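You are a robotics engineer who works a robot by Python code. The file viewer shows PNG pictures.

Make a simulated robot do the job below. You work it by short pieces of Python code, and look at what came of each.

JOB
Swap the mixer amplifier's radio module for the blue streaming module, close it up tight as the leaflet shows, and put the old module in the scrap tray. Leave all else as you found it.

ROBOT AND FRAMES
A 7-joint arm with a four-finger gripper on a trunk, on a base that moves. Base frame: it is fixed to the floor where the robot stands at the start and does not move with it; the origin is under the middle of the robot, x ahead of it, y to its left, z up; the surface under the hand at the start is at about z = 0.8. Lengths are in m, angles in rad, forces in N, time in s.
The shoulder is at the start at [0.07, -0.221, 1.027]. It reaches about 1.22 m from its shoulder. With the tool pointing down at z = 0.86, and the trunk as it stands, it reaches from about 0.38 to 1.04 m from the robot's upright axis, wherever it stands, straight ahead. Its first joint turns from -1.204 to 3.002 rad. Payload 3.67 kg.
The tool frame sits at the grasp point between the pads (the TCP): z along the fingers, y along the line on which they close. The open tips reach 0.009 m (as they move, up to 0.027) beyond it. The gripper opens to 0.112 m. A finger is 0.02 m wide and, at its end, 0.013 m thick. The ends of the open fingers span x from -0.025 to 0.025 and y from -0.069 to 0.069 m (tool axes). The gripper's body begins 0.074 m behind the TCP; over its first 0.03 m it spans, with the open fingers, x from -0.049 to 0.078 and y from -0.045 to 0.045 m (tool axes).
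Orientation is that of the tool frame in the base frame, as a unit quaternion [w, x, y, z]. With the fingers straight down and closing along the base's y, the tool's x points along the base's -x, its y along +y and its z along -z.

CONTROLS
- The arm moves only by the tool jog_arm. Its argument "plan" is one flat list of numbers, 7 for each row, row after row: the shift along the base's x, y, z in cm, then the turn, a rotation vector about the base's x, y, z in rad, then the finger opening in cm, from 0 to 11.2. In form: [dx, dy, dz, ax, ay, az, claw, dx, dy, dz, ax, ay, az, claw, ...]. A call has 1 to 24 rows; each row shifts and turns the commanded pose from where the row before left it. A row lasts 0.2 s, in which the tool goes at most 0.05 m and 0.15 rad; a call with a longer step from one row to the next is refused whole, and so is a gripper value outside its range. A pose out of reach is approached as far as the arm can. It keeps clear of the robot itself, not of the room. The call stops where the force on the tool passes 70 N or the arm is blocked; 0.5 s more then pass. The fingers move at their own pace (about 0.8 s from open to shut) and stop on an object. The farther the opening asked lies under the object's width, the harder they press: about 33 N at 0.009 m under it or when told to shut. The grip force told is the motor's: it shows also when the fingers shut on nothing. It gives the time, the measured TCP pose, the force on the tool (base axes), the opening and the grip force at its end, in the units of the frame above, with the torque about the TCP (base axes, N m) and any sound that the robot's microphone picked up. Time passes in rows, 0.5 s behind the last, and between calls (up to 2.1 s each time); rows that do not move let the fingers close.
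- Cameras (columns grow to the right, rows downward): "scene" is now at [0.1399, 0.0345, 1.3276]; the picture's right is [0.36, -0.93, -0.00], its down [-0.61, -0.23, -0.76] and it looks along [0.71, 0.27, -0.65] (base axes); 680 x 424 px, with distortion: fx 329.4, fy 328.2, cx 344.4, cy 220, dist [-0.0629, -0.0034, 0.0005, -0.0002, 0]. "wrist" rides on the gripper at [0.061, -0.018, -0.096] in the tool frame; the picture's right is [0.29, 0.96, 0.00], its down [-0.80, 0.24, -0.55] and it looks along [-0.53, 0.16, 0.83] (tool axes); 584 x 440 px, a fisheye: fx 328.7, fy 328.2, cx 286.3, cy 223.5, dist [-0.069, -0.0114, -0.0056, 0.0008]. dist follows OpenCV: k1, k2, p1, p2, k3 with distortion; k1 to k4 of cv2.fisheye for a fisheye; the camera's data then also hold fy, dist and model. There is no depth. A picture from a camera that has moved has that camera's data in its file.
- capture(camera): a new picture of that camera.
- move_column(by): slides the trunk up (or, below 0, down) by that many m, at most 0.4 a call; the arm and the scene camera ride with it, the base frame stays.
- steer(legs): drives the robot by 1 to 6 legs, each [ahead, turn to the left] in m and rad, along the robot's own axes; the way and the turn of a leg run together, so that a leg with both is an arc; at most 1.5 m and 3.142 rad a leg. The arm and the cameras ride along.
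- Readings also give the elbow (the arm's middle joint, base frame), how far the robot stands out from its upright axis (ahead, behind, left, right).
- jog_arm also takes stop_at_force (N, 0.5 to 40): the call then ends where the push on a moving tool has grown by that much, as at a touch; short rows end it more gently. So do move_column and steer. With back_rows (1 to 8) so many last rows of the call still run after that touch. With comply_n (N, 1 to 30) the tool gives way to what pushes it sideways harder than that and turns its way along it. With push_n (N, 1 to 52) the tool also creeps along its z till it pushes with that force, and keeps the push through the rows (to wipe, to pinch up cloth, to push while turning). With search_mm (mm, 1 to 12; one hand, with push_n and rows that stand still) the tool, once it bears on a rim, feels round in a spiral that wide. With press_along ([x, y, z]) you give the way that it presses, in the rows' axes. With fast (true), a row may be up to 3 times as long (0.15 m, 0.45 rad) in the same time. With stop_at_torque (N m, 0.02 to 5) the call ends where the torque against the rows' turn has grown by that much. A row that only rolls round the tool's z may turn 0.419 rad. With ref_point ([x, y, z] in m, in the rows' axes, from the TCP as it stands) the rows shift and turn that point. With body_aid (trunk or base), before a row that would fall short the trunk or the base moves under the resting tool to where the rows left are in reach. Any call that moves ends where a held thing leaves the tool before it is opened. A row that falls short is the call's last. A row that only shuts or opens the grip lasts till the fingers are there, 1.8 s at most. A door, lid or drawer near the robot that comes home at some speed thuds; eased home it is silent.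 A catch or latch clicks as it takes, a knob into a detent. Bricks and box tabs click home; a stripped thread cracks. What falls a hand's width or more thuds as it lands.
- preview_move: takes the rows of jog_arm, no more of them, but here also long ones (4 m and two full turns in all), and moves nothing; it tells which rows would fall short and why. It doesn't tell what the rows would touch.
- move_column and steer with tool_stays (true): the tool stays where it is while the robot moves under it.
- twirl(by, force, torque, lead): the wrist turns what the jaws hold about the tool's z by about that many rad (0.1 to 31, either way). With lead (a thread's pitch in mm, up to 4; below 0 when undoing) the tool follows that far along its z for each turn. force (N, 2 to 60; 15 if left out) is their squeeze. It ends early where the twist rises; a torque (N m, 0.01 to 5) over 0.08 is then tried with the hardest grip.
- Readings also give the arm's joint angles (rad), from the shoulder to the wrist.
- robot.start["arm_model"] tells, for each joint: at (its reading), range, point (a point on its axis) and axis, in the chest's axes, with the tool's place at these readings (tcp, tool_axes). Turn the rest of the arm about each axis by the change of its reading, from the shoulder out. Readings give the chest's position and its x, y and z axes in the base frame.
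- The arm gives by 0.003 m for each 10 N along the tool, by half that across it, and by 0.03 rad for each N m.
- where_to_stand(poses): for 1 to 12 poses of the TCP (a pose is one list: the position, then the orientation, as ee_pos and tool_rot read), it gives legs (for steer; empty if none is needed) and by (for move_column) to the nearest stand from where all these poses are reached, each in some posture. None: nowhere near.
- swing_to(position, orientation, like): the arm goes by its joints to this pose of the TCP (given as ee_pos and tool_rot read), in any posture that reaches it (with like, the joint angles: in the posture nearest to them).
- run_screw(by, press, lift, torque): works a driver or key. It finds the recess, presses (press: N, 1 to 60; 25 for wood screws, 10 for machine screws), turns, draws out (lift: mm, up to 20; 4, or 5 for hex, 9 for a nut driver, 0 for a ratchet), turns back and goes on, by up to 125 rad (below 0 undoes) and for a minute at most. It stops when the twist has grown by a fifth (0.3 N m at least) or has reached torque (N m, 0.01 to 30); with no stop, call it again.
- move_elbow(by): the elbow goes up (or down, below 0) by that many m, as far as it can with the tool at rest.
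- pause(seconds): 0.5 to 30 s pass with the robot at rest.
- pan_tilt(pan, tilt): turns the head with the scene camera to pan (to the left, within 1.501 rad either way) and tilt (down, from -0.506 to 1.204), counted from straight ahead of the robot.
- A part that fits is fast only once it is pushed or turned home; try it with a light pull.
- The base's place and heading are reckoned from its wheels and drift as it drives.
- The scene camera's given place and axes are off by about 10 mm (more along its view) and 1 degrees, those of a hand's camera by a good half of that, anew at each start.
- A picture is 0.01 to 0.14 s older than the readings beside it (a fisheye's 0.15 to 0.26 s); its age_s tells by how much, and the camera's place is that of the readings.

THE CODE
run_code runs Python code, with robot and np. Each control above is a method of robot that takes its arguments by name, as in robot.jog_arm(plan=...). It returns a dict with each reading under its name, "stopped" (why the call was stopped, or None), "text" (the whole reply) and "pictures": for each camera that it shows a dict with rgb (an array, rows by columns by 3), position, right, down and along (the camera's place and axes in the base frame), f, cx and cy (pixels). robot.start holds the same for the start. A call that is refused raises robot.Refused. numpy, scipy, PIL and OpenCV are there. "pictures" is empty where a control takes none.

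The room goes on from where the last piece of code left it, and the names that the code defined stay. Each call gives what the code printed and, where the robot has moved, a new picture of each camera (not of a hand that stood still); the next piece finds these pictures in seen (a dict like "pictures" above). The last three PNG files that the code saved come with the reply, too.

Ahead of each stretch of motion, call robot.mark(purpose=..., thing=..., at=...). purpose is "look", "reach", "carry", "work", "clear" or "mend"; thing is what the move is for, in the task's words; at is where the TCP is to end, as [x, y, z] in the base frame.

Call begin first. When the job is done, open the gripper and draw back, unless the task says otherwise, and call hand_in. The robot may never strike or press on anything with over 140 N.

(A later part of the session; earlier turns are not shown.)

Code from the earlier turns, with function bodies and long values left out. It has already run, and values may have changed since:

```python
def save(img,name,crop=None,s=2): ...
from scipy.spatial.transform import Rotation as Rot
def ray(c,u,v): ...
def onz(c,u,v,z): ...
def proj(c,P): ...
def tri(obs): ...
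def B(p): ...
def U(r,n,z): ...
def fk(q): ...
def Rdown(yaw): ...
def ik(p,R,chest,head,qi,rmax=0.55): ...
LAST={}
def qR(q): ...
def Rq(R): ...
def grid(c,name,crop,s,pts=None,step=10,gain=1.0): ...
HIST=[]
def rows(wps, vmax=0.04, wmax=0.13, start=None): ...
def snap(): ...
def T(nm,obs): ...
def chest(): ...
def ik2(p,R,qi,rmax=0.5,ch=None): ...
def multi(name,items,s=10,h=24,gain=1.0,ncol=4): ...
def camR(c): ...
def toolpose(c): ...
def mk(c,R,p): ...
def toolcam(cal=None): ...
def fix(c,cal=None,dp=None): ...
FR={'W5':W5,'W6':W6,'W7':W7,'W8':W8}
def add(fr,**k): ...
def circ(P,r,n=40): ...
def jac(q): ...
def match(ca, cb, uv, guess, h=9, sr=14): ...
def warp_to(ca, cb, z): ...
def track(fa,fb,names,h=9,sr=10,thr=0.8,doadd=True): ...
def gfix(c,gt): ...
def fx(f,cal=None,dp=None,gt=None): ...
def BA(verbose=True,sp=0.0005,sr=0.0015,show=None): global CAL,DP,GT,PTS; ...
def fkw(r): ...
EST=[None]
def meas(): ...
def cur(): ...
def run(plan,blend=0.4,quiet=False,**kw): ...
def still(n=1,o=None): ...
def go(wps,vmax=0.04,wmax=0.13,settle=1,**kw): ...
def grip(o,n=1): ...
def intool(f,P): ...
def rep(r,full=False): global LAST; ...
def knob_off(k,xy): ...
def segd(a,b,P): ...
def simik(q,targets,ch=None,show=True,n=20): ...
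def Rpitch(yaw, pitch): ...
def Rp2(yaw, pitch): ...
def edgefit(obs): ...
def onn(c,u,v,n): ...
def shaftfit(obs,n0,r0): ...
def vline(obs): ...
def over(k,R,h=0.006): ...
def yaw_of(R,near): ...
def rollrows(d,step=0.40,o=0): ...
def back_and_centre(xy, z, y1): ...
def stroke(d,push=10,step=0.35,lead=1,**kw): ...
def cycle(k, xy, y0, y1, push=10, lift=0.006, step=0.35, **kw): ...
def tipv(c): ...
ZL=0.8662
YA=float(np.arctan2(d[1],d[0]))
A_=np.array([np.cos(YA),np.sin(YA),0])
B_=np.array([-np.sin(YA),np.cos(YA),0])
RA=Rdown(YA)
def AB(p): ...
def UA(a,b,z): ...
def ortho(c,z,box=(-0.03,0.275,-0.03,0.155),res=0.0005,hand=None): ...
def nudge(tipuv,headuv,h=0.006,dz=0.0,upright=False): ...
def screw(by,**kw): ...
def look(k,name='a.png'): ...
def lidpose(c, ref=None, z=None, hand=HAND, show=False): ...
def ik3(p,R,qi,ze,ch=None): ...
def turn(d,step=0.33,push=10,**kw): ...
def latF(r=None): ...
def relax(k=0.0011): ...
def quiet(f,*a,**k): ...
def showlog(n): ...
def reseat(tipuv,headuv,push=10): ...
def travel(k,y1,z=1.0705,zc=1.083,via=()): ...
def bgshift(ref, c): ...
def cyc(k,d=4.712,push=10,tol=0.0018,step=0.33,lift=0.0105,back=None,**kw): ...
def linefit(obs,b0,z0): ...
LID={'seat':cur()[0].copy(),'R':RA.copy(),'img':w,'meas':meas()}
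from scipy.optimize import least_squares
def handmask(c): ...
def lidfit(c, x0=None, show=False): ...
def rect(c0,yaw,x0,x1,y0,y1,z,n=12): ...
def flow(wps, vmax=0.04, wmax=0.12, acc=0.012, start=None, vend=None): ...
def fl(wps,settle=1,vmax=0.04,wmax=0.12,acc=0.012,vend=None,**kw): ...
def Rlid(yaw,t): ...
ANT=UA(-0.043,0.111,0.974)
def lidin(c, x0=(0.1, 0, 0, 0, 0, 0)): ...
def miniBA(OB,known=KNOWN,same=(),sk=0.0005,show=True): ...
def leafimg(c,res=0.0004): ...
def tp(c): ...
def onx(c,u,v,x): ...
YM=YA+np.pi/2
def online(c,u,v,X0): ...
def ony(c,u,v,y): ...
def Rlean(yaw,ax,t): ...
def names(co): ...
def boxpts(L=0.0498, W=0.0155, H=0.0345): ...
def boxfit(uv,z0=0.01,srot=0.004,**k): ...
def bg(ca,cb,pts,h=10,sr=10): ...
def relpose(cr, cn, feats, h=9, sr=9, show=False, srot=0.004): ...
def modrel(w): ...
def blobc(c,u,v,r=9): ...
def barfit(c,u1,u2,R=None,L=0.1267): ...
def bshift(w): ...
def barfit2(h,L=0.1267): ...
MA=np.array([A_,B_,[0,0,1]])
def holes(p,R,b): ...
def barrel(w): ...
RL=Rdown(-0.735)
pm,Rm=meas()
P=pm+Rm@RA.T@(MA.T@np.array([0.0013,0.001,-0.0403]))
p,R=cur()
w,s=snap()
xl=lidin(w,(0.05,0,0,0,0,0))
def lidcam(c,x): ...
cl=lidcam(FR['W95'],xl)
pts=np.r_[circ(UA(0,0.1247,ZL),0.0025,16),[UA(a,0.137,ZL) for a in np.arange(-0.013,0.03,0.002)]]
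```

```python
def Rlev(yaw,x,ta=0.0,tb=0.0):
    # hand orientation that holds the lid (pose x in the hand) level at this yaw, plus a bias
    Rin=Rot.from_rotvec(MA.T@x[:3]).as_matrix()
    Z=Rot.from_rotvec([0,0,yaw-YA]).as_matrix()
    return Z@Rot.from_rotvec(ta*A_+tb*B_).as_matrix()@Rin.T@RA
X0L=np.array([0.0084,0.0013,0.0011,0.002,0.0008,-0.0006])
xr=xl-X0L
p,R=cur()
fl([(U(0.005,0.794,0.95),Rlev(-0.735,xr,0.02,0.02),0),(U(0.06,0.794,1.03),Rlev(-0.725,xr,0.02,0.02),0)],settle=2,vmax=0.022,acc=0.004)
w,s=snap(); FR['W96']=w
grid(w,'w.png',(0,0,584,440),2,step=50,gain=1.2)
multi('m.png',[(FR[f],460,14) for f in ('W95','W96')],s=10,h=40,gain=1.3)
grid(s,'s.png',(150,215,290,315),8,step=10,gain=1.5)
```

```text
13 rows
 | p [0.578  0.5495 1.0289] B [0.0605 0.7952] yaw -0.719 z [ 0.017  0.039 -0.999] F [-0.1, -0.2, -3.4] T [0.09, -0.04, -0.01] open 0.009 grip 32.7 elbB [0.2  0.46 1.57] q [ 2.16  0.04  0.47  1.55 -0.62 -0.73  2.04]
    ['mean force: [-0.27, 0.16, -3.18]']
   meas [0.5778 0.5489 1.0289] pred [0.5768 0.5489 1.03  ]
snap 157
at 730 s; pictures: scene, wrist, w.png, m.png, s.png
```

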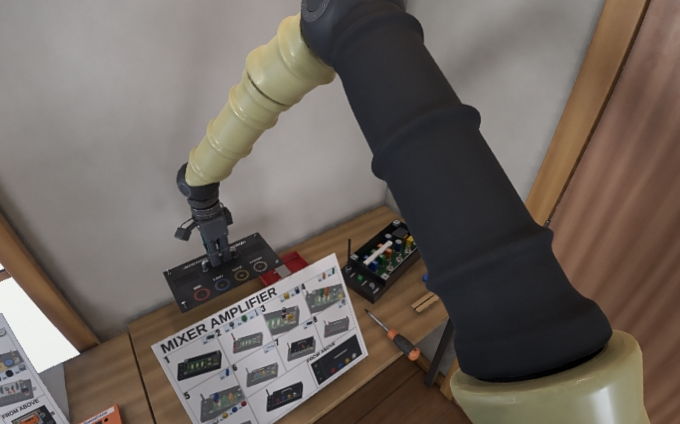

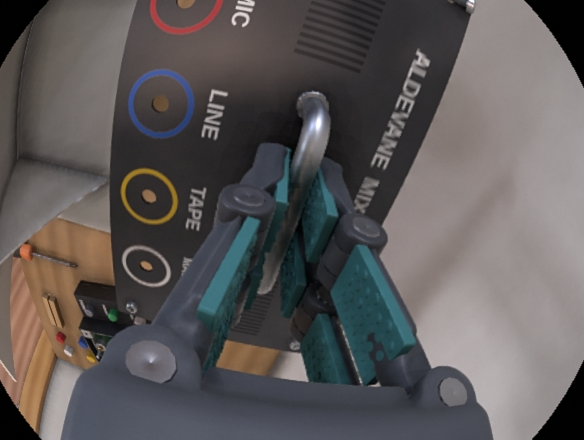

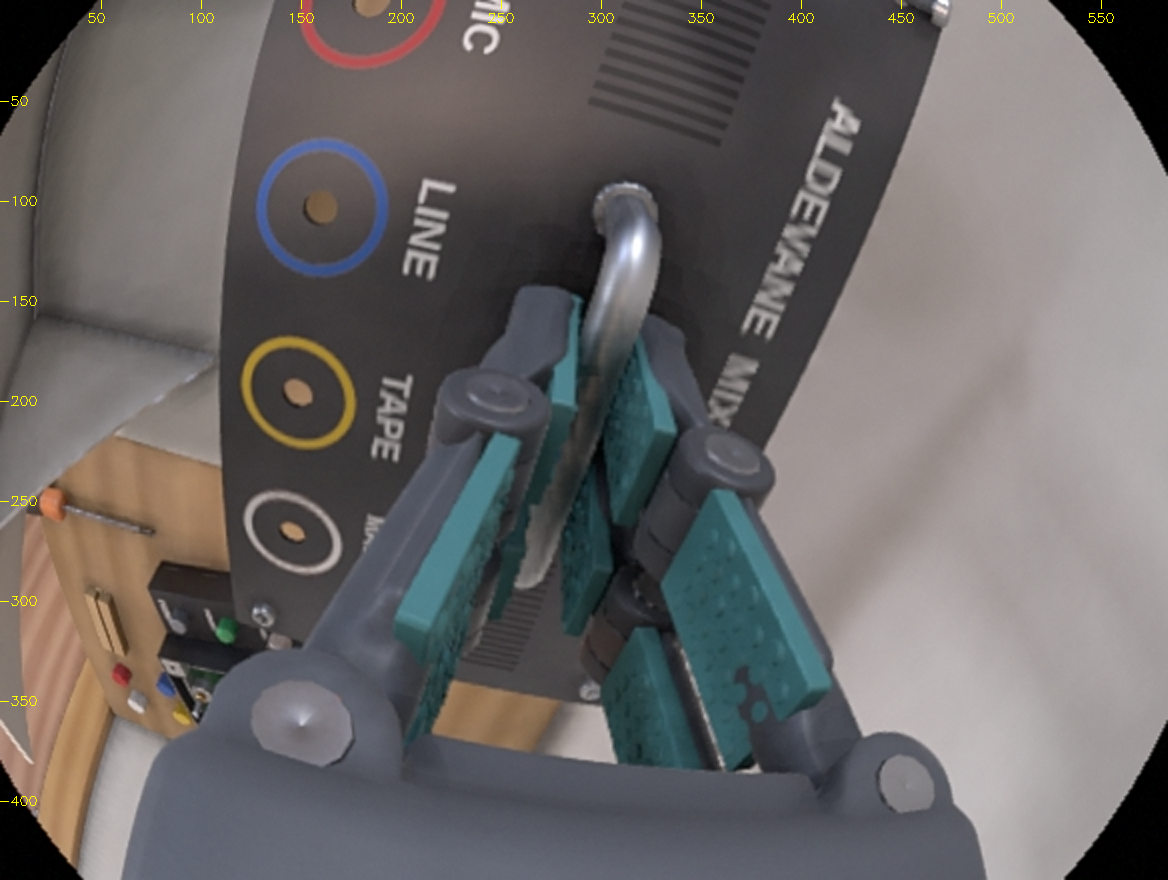

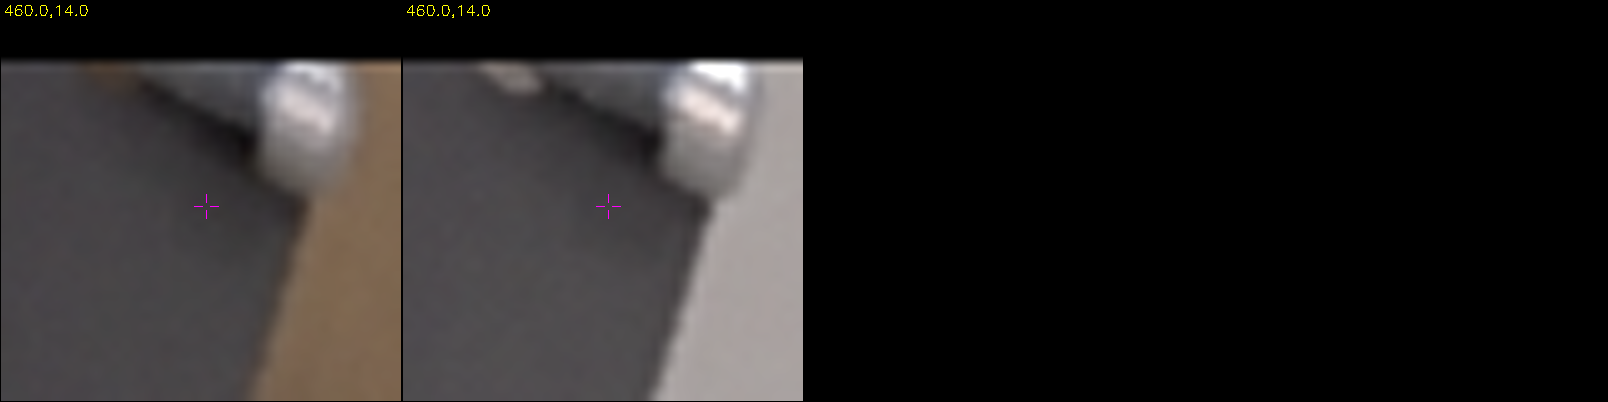

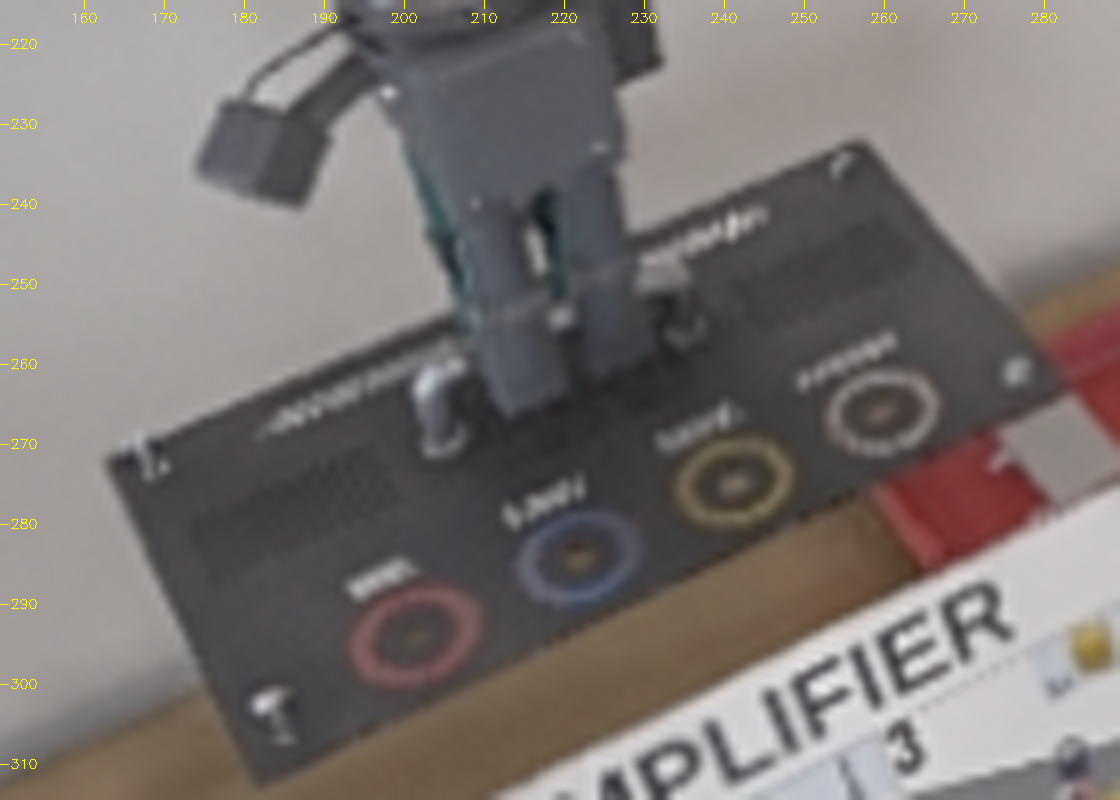

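```python
Ph=LID['meas'][0]+MA.T@(-xr[3:])+[0,0,0.034]
path=[(U(0.20,0.795,1.058),Rlev(-0.71,xr,0.02,0.02),0),(U(0.45,0.78,1.065),Rlev(-0.63,xr,0.02,0.02),0),(U(0.555,0.705,1.035),Rlev(-0.565,xr,0.015,0.015),0),(Ph+[0,0,0.04],Rlev(YA,xr,0.005,0.005),0),(Ph,Rlev(YA,xr),0)]
plan=flow(path,0.026,acc=0.004); print(len(plan))
p,R=cur(); G=np.array([RA.T@(UA(a,b,ZL-0.010)-LID['seat']) for a in np.linspace(-0.013,0.257,55) for b in np.linspace(-0.012,0.137,31)]); dm=[]
for row in plan:
    p=p+np.array(row[:3])/100; R=Rot.from_rotvec(row[3:6]).as_matrix()@R; Q=p+G@R.T
    dm.append(np.hypot(np.linalg.norm(Q[:,:2]-ANT[:2],axis=1),np.maximum(0,Q[:,2]-ANT[2])).min())
print('antenna',np.round(min(dm),3))
for v in (0.027,0.028,0.03,0.032,0.034,0.036):
    print(v,len(flow(path,v,acc=0.005)),end=' | ')
```

```text
30
antenna 0.023
0.027 28 | 0.028 28 | 0.03 27 | 0.032 26 | 0.034 25 | 0.036 24 |
at 730 s; pictures: none, as the robot has not moved
```

```python
plan=flow(path,0.036,acc=0.005)
r=run(plan)
w,s=snap(); w,s=snap(); FR['W97']=w
xl=lidin(w,xl)
grid(w,'w.png',(0,0,584,440),2,step=50,gain=1.2)
grid(s,'s.png',(330,200,450,310),9,step=20,gain=1.5)
```

```text
| p [0.8754 0.1268 0.9409] B [0.5645 0.681 ] yaw -0.553 z [ 0.016  0.014 -1.   ] F [-0.3, 0.1, -3.4] T [0.08, -0.04, 0.01] open 0.009 grip 32.9 elbB [0.5  0.31 1.47] q [ 2.06  0.7   0.29  1.39 -0.83 -0.8   1.29]
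   meas [0.8759 0.1266 0.941 ] pred [0.8767 0.1255 0.9416]
snap 158
snap 159
lidfit 10 [ 0.004  -0.0006 -0.0011] [0.9 0.7 0.4] rms 0.38
at 736 s; pictures: scene, wrist, w.png, s.png
```

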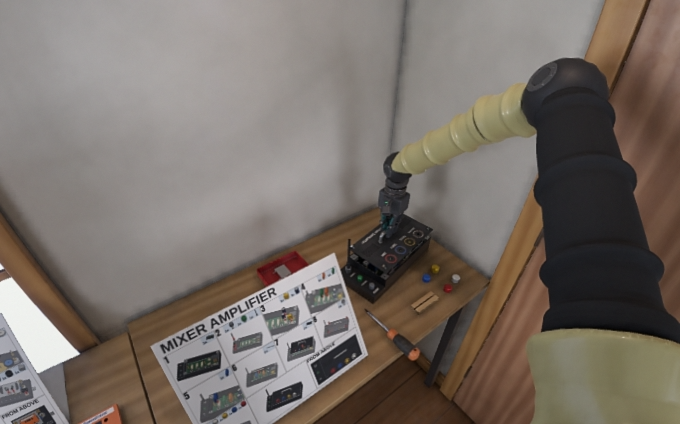

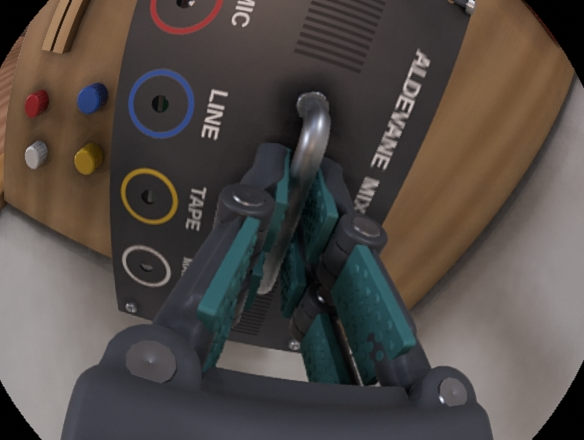

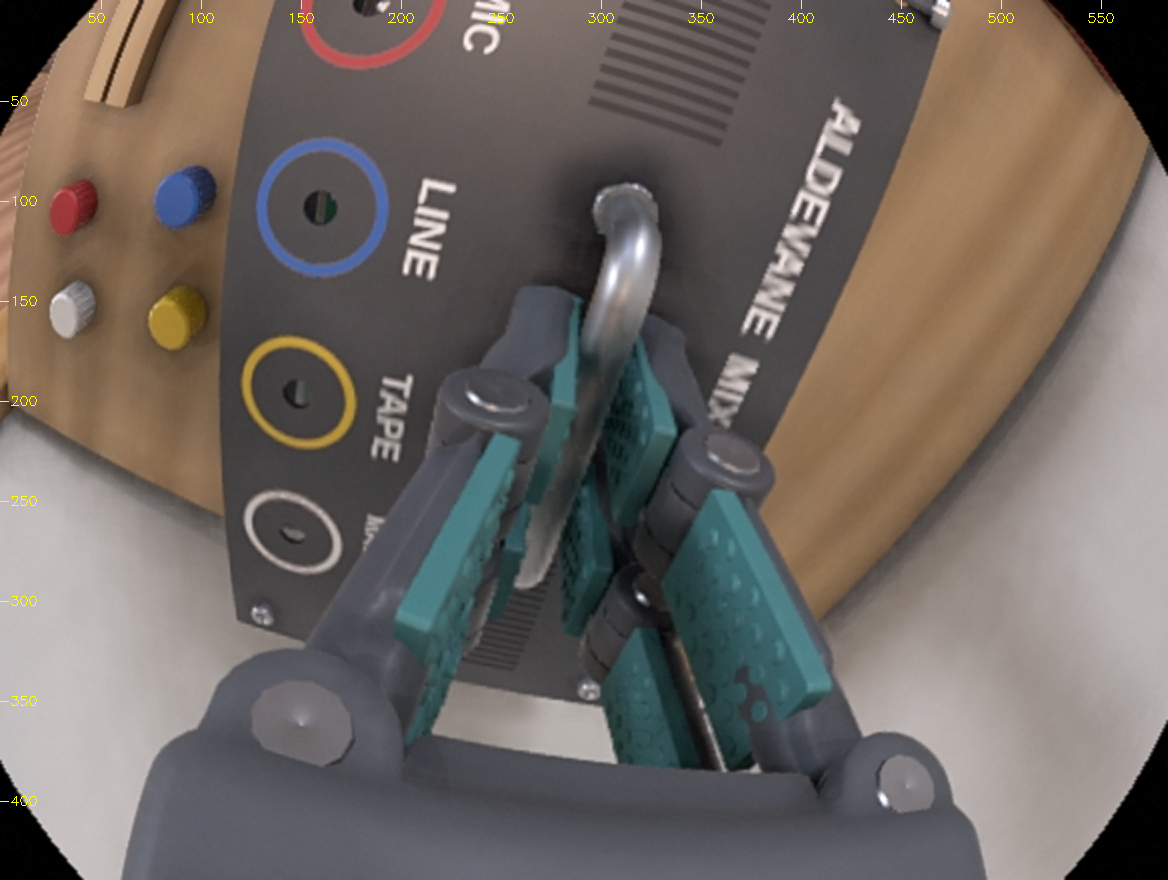

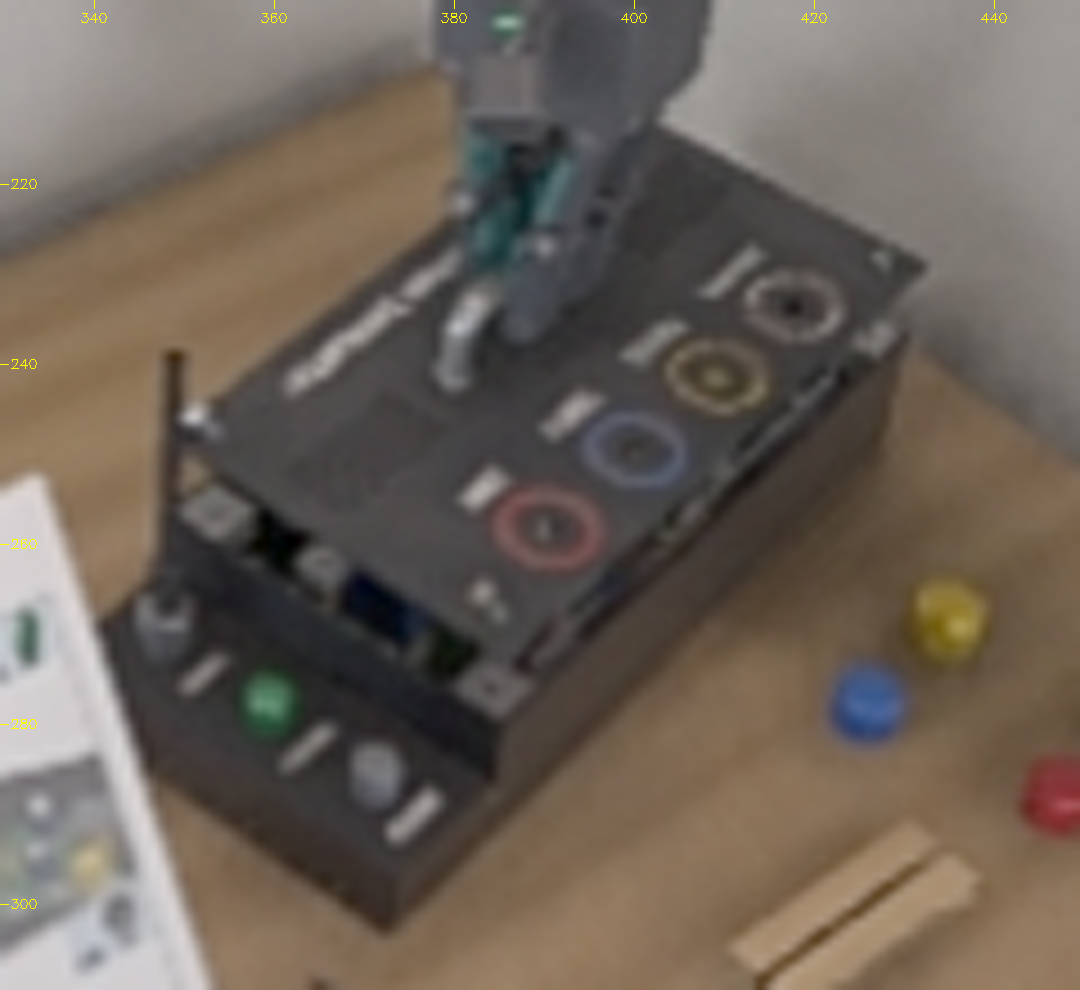

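```python
FL_=[(u,v,ZL) for u,v in ((150,75),(178,78),(140,128),(175,132),(217,100),(212,130),(197,195),(193,222),(135,173),(165,180),(165,220),(128,205),(132,248),(165,262),(160,284),(253,18),(297,53),(358,72),(417,60),(408,82),(400,104),(392,126),(384,148),(378,165),(370,185),(180,35),(205,28),(158,25),(185,262))]
c61=fix(FR['W61']); p61,R61=tp(c61)
FBG=[(20,113,0.817),(72,110,0.817),(19,168,0.817),(71,175,0.817),(45,55,0.812),(30,52,0.812)]
def lidstate(w,bgf=True):
    t=toolcam(); cin=relpose(c61,mk(w,camR(c61),c61['position']),FL_,h=9,sr=7,srot=0.03)  # camera in the lid's frame
    cw=relpose(c61,fix(w),FBG,h=12,sr=7,srot=0.002) if bgf else fix(w)
    Rl=camR(cw)@camR(cin).T; f=lambda X: Rl@(X-cin['position'])+cw['position']
    print('lid rot',(MA@Rot.from_matrix(Rl).as_rotvec()*1000).round(1),{k:(MA@(f(X)-X)*1000).round(1).tolist() for k,X in (('FL',UA(0,0,ZL)),('FR',UA(.244,0,ZL)),('BL',UA(0,.1247,ZL)),('BR',UA(.244,.1247,ZL)))})
    return Rl,f,cin
Rl,f_,cin=lidstate(w); lidstate(w,False)
pi_,Ri_=tp(cin); print('hand at seat: shift',(MA@(pi_-p61)*1000).round(2),'rot',(MA@Rot.from_matrix(Ri_@R61.T).as_rotvec()*1000).round(1))
print('W61 cam tool',AB(p61).round(4),(MA@Rot.from_matrix(R61@RA.T).as_rotvec()*1000).round(1),'meas',AB(LID['meas'][0]).round(4),(MA@Rot.from_matrix(LID['meas'][1]@RA.T).as_rotvec()*1000).round(1))
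pm,Rm=meas(); print('now meas',AB(pm).round(4),(MA@Rot.from_matrix(Rm@RA.T).as_rotvec()*1000).round(1))
```

```text
relpose 28 rms 0.09 
relpose 5 rms 0.24 
lid rot [21.4 -6.2 -2.2] {'FL': [-0.9, -0.4, 30.0], 'FR': [-0.9, -0.9, 31.5], 'BL': [-0.6, -0.4, 32.7], 'BR': [-0.6, -1.0, 34.2]}
relpose 28 rms 0.09 
lid rot [21.8 -6.3 -3.4] {'FL': [-0.9, 1.6, 32.5], 'FR': [-0.9, 0.8, 34.0], 'BL': [-0.4, 1.6, 35.2], 'BR': [-0.5, 0.8, 36.7]}
hand at seat: shift [ 1.15  0.03 -0.99] rot [3.8 1.6 1.6]
W61 cam tool [0.1219 0.0799 0.9072] [-3.6 -0.5 -2.1] meas [0.122  0.0802 0.9081] [-4.7 -1.1 -1. ]
now meas [0.1216 0.0801 0.941 ] [21.3 -5.9 -2.8]
at 736 s; pictures: none, as the robot has not moved
```

```python
PS=UA(0.1231,0.0801,0.9067); RS=Rot.from_rotvec(0.0008*B_).as_matrix()@RA
EST[0]=(pm,Rm)
go([(PS+[0,0,0.0205],RS,0,0.004)],settle=2,stop_at_force=3)
w,s=snap(); FR['W98']=w
Rl,f_,cin=lidstate(w); lidstate(w,False)
multi('m.png',[(c,u,v) for c in (FR['W61'],w) for u,v in ((183,14),(160,104),(148,197),(146,267))],s=7,h=40,gain=1.6)
```

```text
| p [0.8757 0.124  0.9267] B [0.5666 0.6791] yaw -0.545 z [ 0.001 -0.002 -1.   ] F [-0.8, -0.4, -2.7] T [0.06, -0.05, -0.01] open 0.009 grip 32.6 elbB [0.5  0.32 1.46] q [ 2.02  0.69  0.3   1.36 -0.84 -0.82  1.28]
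    ['mean force: [-0.13, -0.34, -3.49]']
   meas [0.8758 0.1246 0.927 ] pred [0.8772 0.1257 0.9272]
snap 160
relpose 28 rms 0.09 
relpose 5 rms 0.13 
lid rot [-1.3 -2.5  6.8] {'FL': [-0.2, -1.9, 20.5], 'FR': [-0.2, -0.3, 21.1], 'BL': [-1.1, -1.9, 20.3], 'BR': [-1.1, -0.3, 20.9]}
relpose 28 rms 0.09 
lid rot [-1.3 -2.2  6. ] {'FL': [-0.2, -1.7, 21.0], 'FR': [-0.2, -0.2, 21.5], 'BL': [-1.0, -1.7, 20.8], 'BR': [-1.0, -0.2, 21.4]}
at 738 s; pictures: scene, wrist, m.png
```

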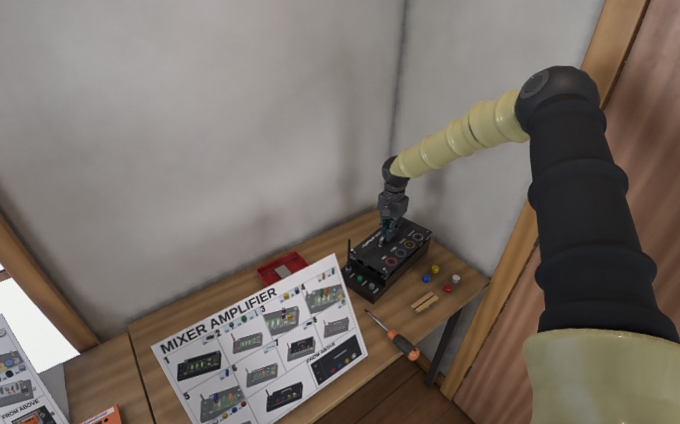

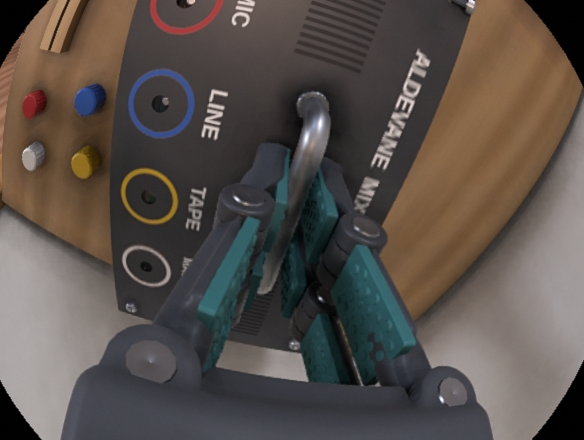

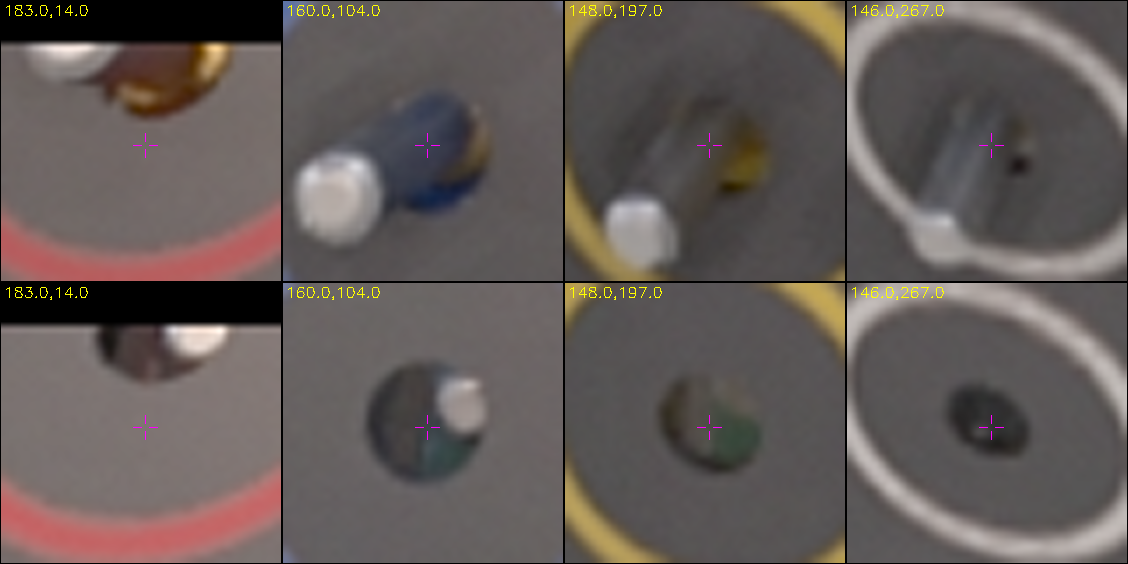

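```python
def lidcorr(Rl,f_):
    Hc=UA(0.1223,0.0625,ZL); d=f_(Hc)-Hc; d[2]=0; return -d,Rl.T
d,dR=lidcorr(Rl,f_); print(MA@d)
p,R=cur()
r=go([(p+d+[0,0,-0.0015],dR@R,0),(p+d+[0,0,-0.0105],dR@R,0,0.002)],settle=2,stop_at_force=3)
w,s=snap(); FR['W99']=w
Rl,f_,cin=lidstate(w); lidstate(w,False)
multi('m.png',[(c,u,v) for c in (FR['W61'],w) for u,v in ((183,14),(160,104),(148,197),(146,267),(131,307),(295,346),(460,14))],s=5,h=36,gain=1.6,ncol=7)
```

```text
[0.0006 0.0011 0.    ]
 | p [0.8793 0.1253 0.9174] B [0.5684 0.6825] yaw -0.555 z [ 0.  0. -1.] F [0.0, 0.7, -3.9] T [0.06, -0.02, -0.01] open 0.009 grip 33.2 elbB [0.5  0.32 1.46] q [ 2.    0.69  0.31  1.35 -0.83 -0.8   1.28]
    ['mean force: [0.3, 0.26, -3.73]']
   meas [0.8782 0.1257 0.9181] pred [0.8778 0.1259 0.9166]
snap 161
relpose 28 rms 0.10 
relpose 5 rms 0.08 
lid rot [-2.2 -0.5 -1.5] {'FL': [0.6, -0.6, 9.3], 'FR': [0.6, -0.9, 9.4], 'BL': [0.7, -0.6, 9.0], 'BR': [0.7, -0.9, 9.2]}
relpose 28 rms 0.10 
lid rot [-1.8 -0.1 -1.8] {'FL': [-0.3, 0.7, 12.7], 'FR': [-0.3, 0.3, 12.7], 'BL': [-0.1, 0.7, 12.4], 'BR': [-0.1, 0.3, 12.5]}
at 740 s; pictures: scene, wrist, m.png
```

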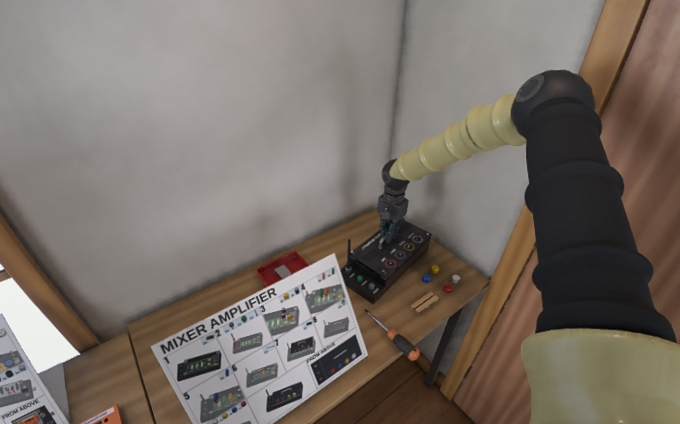

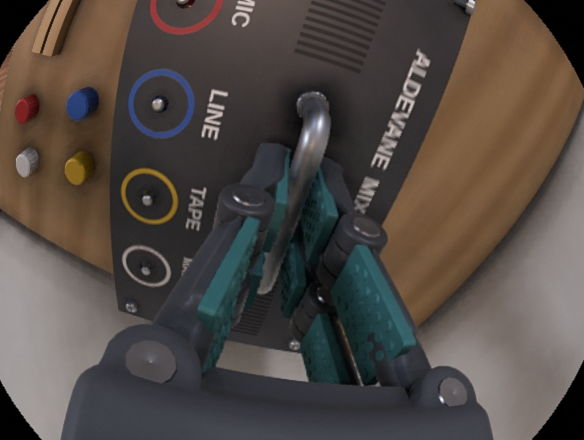

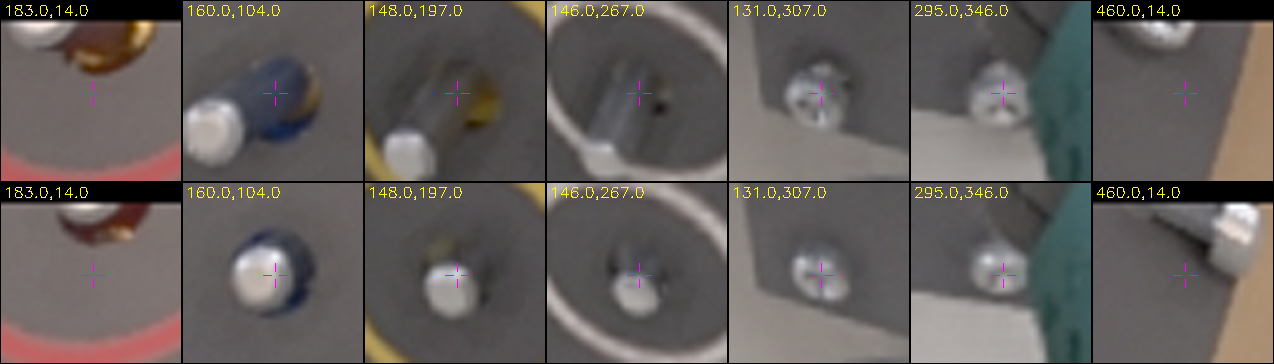

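```python
S61=[(147.2,111.5),(138.3,209.5),(138.7,280.5)]; XS=np.array([onz(c61,*u,0.881) for u in S61]); print(np.round([AB(x) for x in XS],4))
def shaftoff(cin,uv):
    r=least_squares(lambda x:(proj(cin,XS-MA.T@x[:3]-np.cross([0,0,x[3]],XS-XS[1]))-uv).ravel(),np.zeros(4),x_scale=0.001); print('lid off',(r.x*1000).round(2),r.fun.round(1)); return r.x
shaftoff(cin,[(157.3,104.3),(146.5,200),(145.3,270.7)])
multi('m.png',[(FR['W61'],*u) for u in S61]+[(w,*u) for u in [(157.3,104.3),(146.5,200),(145.3,270.7)]],s=12,h=20,gain=1.2,ncol=3)
```

```text
[[0.0958 0.0121 0.881 ]
 [0.1462 0.0123 0.881 ]
 [0.197  0.0126 0.881 ]]
lid off [ 0.25 -1.75  9.09 -4.65] [-0.1  0.1  0.1 -0.2 -0.1  0.2]
at 740 s; pictures: m.png
```

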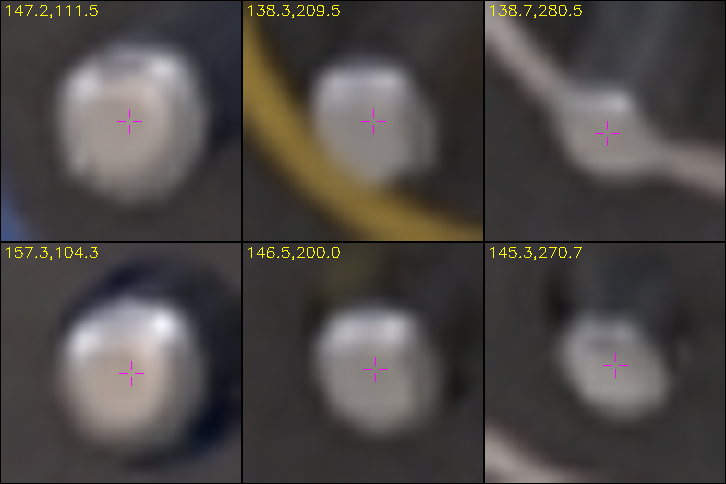

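```python
p,R=cur(); d=MA.T@np.array([-0.0002,0.0006,0]); dR=Rot.from_rotvec([0,0,0.002]).as_matrix()
r=go([(p+d+[0,0,-0.0015],dR@R,0),(p+d+[0,0,-0.0062],dR@R,0,0.0012)],settle=2,stop_at_force=3)
w,s=snap(); FR['W100']=w
Rl,f_,cin=lidstate(w); lidstate(w,False)
multi('m.png',[(c,u,v) for c in (FR['W61'],w) for u,v in ((183,14),(160,104),(148,197),(146,267),(131,307),(295,346),(460,14))],s=5,h=36,gain=1.6,ncol=7)
```

```text
| p [0.8792 0.1255 0.9104] B [0.5682 0.6826] yaw -0.555 z [ 0.  0. -1.] F [1.3, 0.4, -3.8] T [0.12, 0.01, 0.02] open 0.009 grip 32.7 elbB [0.5  0.33 1.45] q [ 1.99  0.68  0.31  1.34 -0.82 -0.8   1.28]
    ['mean force: [-0.16, 0.17, -3.71]']
   meas [0.8782 0.1259 0.911 ] pred [0.8781 0.1264 0.911 ]
snap 162
relpose 28 rms 0.07 
relpose 5 rms 0.12 
lid rot [-4.   1.8 -0.5] {'FL': [-0.2, 0.1, 3.6], 'FR': [-0.2, 0.0, 3.1], 'BL': [-0.1, 0.1, 3.1], 'BR': [-0.1, 0.0, 2.6]}
relpose 28 rms 0.07 
lid rot [-2.9  1.9 -1.5] {'FL': [-0.5, 0.9, 5.8], 'FR': [-0.5, 0.5, 5.3], 'BL': [-0.3, 0.9, 5.4], 'BR': [-0.3, 0.5, 5.0]}
at 741 s; pictures: scene, wrist, m.png
```

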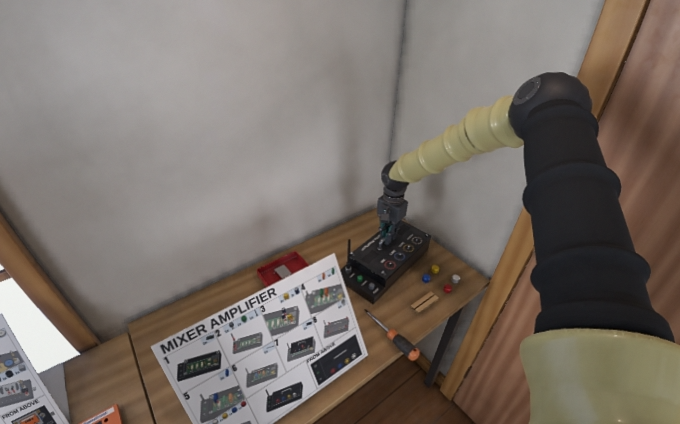

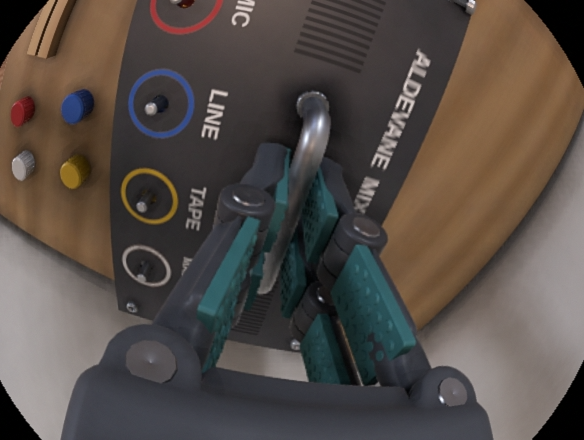

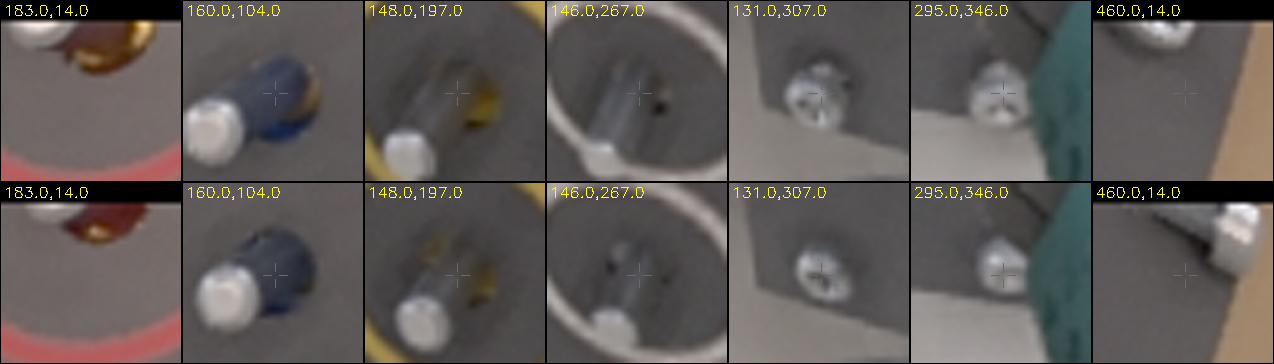

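```python
p,R=cur()
r=go([(p+[0,0,-0.008],R,0,0.001)],settle=1,stop_at_force=5)
w,s=snap(); FR['W101']=w
Rl,f_,cin=lidstate(w)
multi('m.png',[(c,u,v) for c in (FR['W61'],w) for u,v in ((183,14),(160,104),(148,197),(146,267),(131,307),(295,346),(460,14))],s=5,h=36,gain=1.6,ncol=7)
grid(s,'s.png',(330,200,450,310),9,step=20,gain=1.5)
```

```text
STOP stopped in row 7: the force on the tool changed by as much as was asked; the commanded pose now lies on the row's line, as far along as the tool got | p [0.879  0.126  0.9075] B [0.5677 0.6828] yaw -0.553 z [-0.001 -0.002 -1.   ] F [-0.2, -0.2, -3.2] T [0.03, -0.06, -0.02] open 0.009 grip 32.8 elbB [0.5  0.33 1.45] q [ 1.99  0.68  0.31  1.34 -0.82 -0.79  1.28]
   meas [0.8784 0.1264 0.9078] pred [0.8781 0.1262 0.903 ]
snap 163
relpose 29 rms 0.07 
relpose 5 rms 0.11 
lid rot [-0.7 -1.8  0.6] {'FL': [0.3, 0.6, -0.1], 'FR': [0.3, 0.8, 0.3], 'BL': [0.2, 0.6, -0.2], 'BR': [0.2, 0.8, 0.2]}
at 743 s; pictures: scene, wrist, m.png, s.png
```

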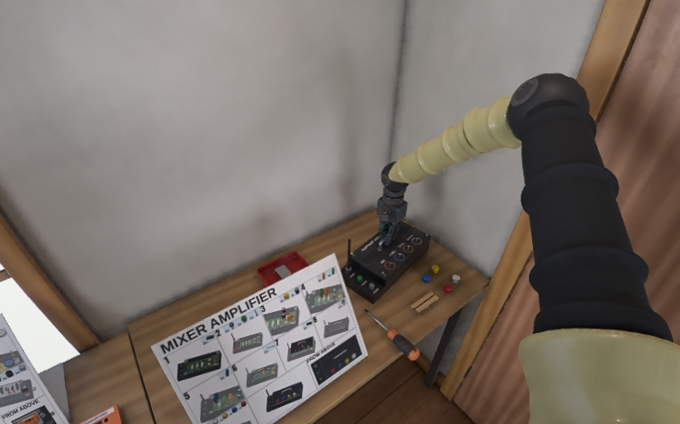

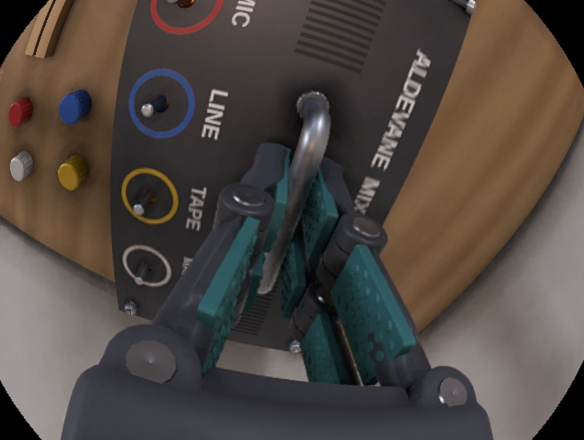

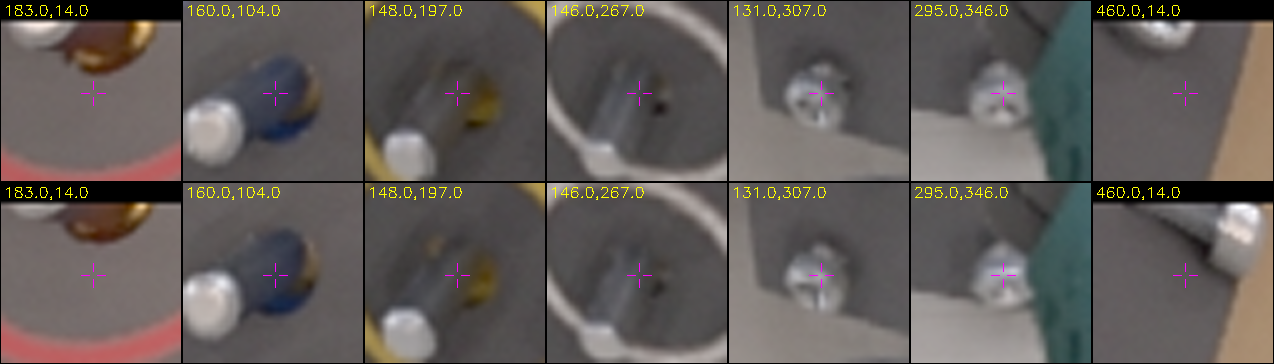

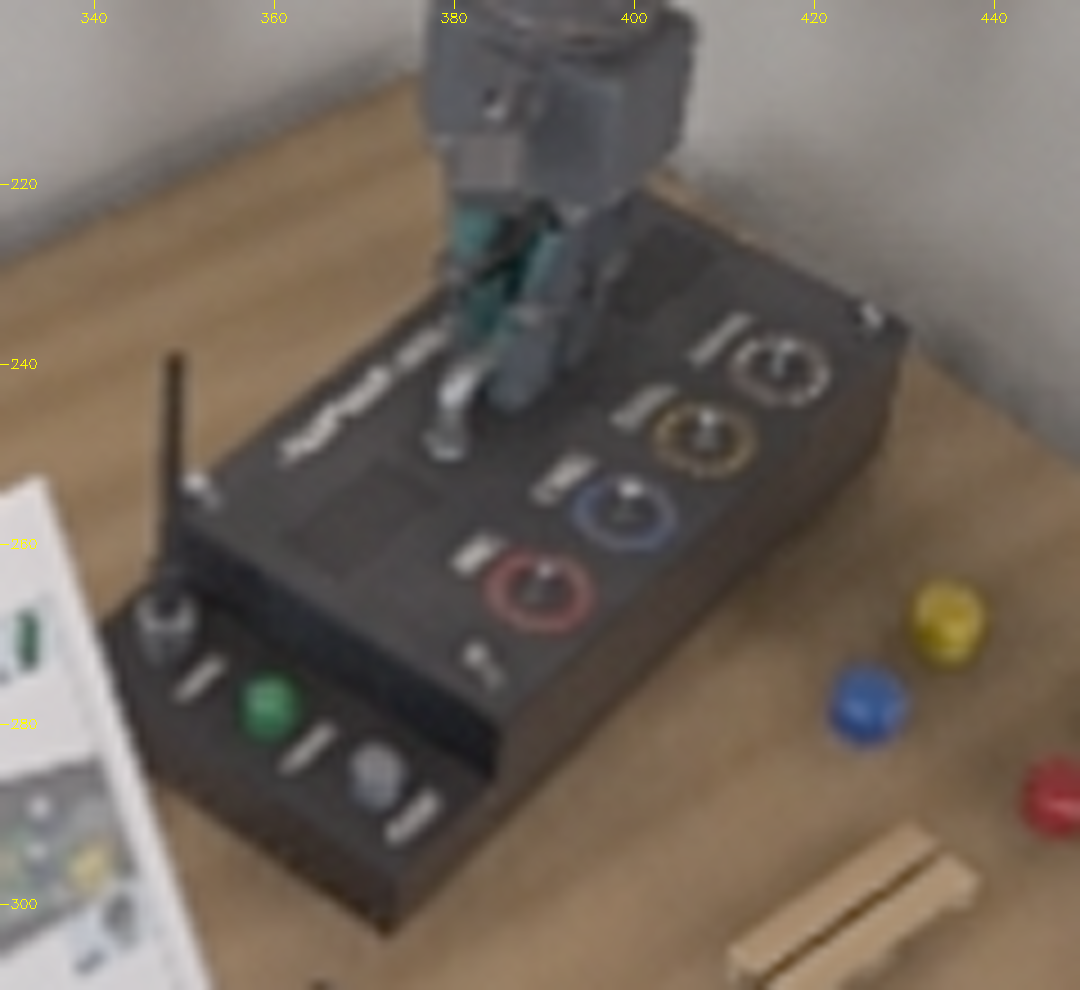

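```python
p,R=cur()
robot.mark(purpose='clear',thing='lid',at=[float(x) for x in p+[0,0,0.04]])
run(still(1,1.6)+still(1,2.6),blend=0)
w,s=snap(); FR['W102']=w
RM0=Rdown(YM)
P=UA(-0.001,0.030,0.925)
robot.mark(purpose='mend',thing='front left screw',at=[float(x) for x in UA(-0.001,0.030,0.894)])
p,R=cur()
path=[(p+[0,0,0.04],RA,2.6),(UA(0.085,0.062,0.962),Rdown(YA+0.5),2.6),(UA(0.02,0.035,0.95),Rdown(YM-0.2),1.7),(P,RM0,1.7)]
simik(LAST['joint angles'],path)
fl(path,settle=2,vmax=0.04,wmax=0.145,acc=0.013)
w,s=snap(); FR['W103']=w
grid(w,'w.png',(0,0,584,440),2,step=50,gain=1.2)
grid(s,'s.png',(330,190,450,310),8,step=20,gain=1.5)
grid(w,'a.png',(260,85,350,175),11,step=10,gain=1.2)
```

```text
| p [0.8788 0.1256 0.9074] B [0.5678 0.6824] yaw -0.553 z [-0.001 -0.002 -1.   ] F [-1.0, -0.4, 0.0] T [-0.04, 0.0, 0.01] open 0.026 grip 0.0 elbB [0.5  0.33 1.45] q [ 1.99  0.68  0.31  1.34 -0.82 -0.79  1.28]
    ['mean force: [-0.24, 0.14, -0.59]']
   meas [0.8783 0.1261 0.9077] pred [0.8784 0.1264 0.9078]
snap 164
[ 2.05  0.69  0.29  1.37 -0.82 -0.83  1.28] elb [0.5  0.32 1.47] maxr 0.50 fore 0.304 hand 0.302 lim 0.91 j6 0.80
[ 2.12  0.75  0.33  1.51 -0.96 -0.84  0.92] elb [0.52 0.29 1.49] maxr 0.52 fore 0.289 hand 0.262 lim 0.85 j6 0.83
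[ 2.14  0.82  0.39  1.7  -1.17 -0.83  0.28] elb [0.54 0.26 1.48] maxr 0.54 fore 0.225 hand 0.197 lim 0.82 j6 0.83
[ 2.1   0.81  0.4   1.73 -1.23 -0.8   0.15] elb [0.54 0.26 1.47] maxr 0.54 fore 0.196 hand 0.176 lim 0.78 j6 0.80
14 rows
 | p [0.7451 0.1478 0.9244] B [0.4537 0.6092] yaw 1.018 z [-0.005  0.004 -1.   ] F [0.0, 0.3, -0.2] T [0.03, 0.02, 0.0] open 0.0167 grip 0.0 elbB [0.53 0.27 1.47] q [ 2.1   0.81  0.4   1.73 -1.22 -0.8   0.14]
    ['mean force: [-0.59, -0.05, -0.39]']
   meas [0.7456 0.1477 0.9244] pred [0.7452 0.148  0.925 ]
snap 165
at 748 s; pictures: scene, wrist, w.png, s.png, a.png
```

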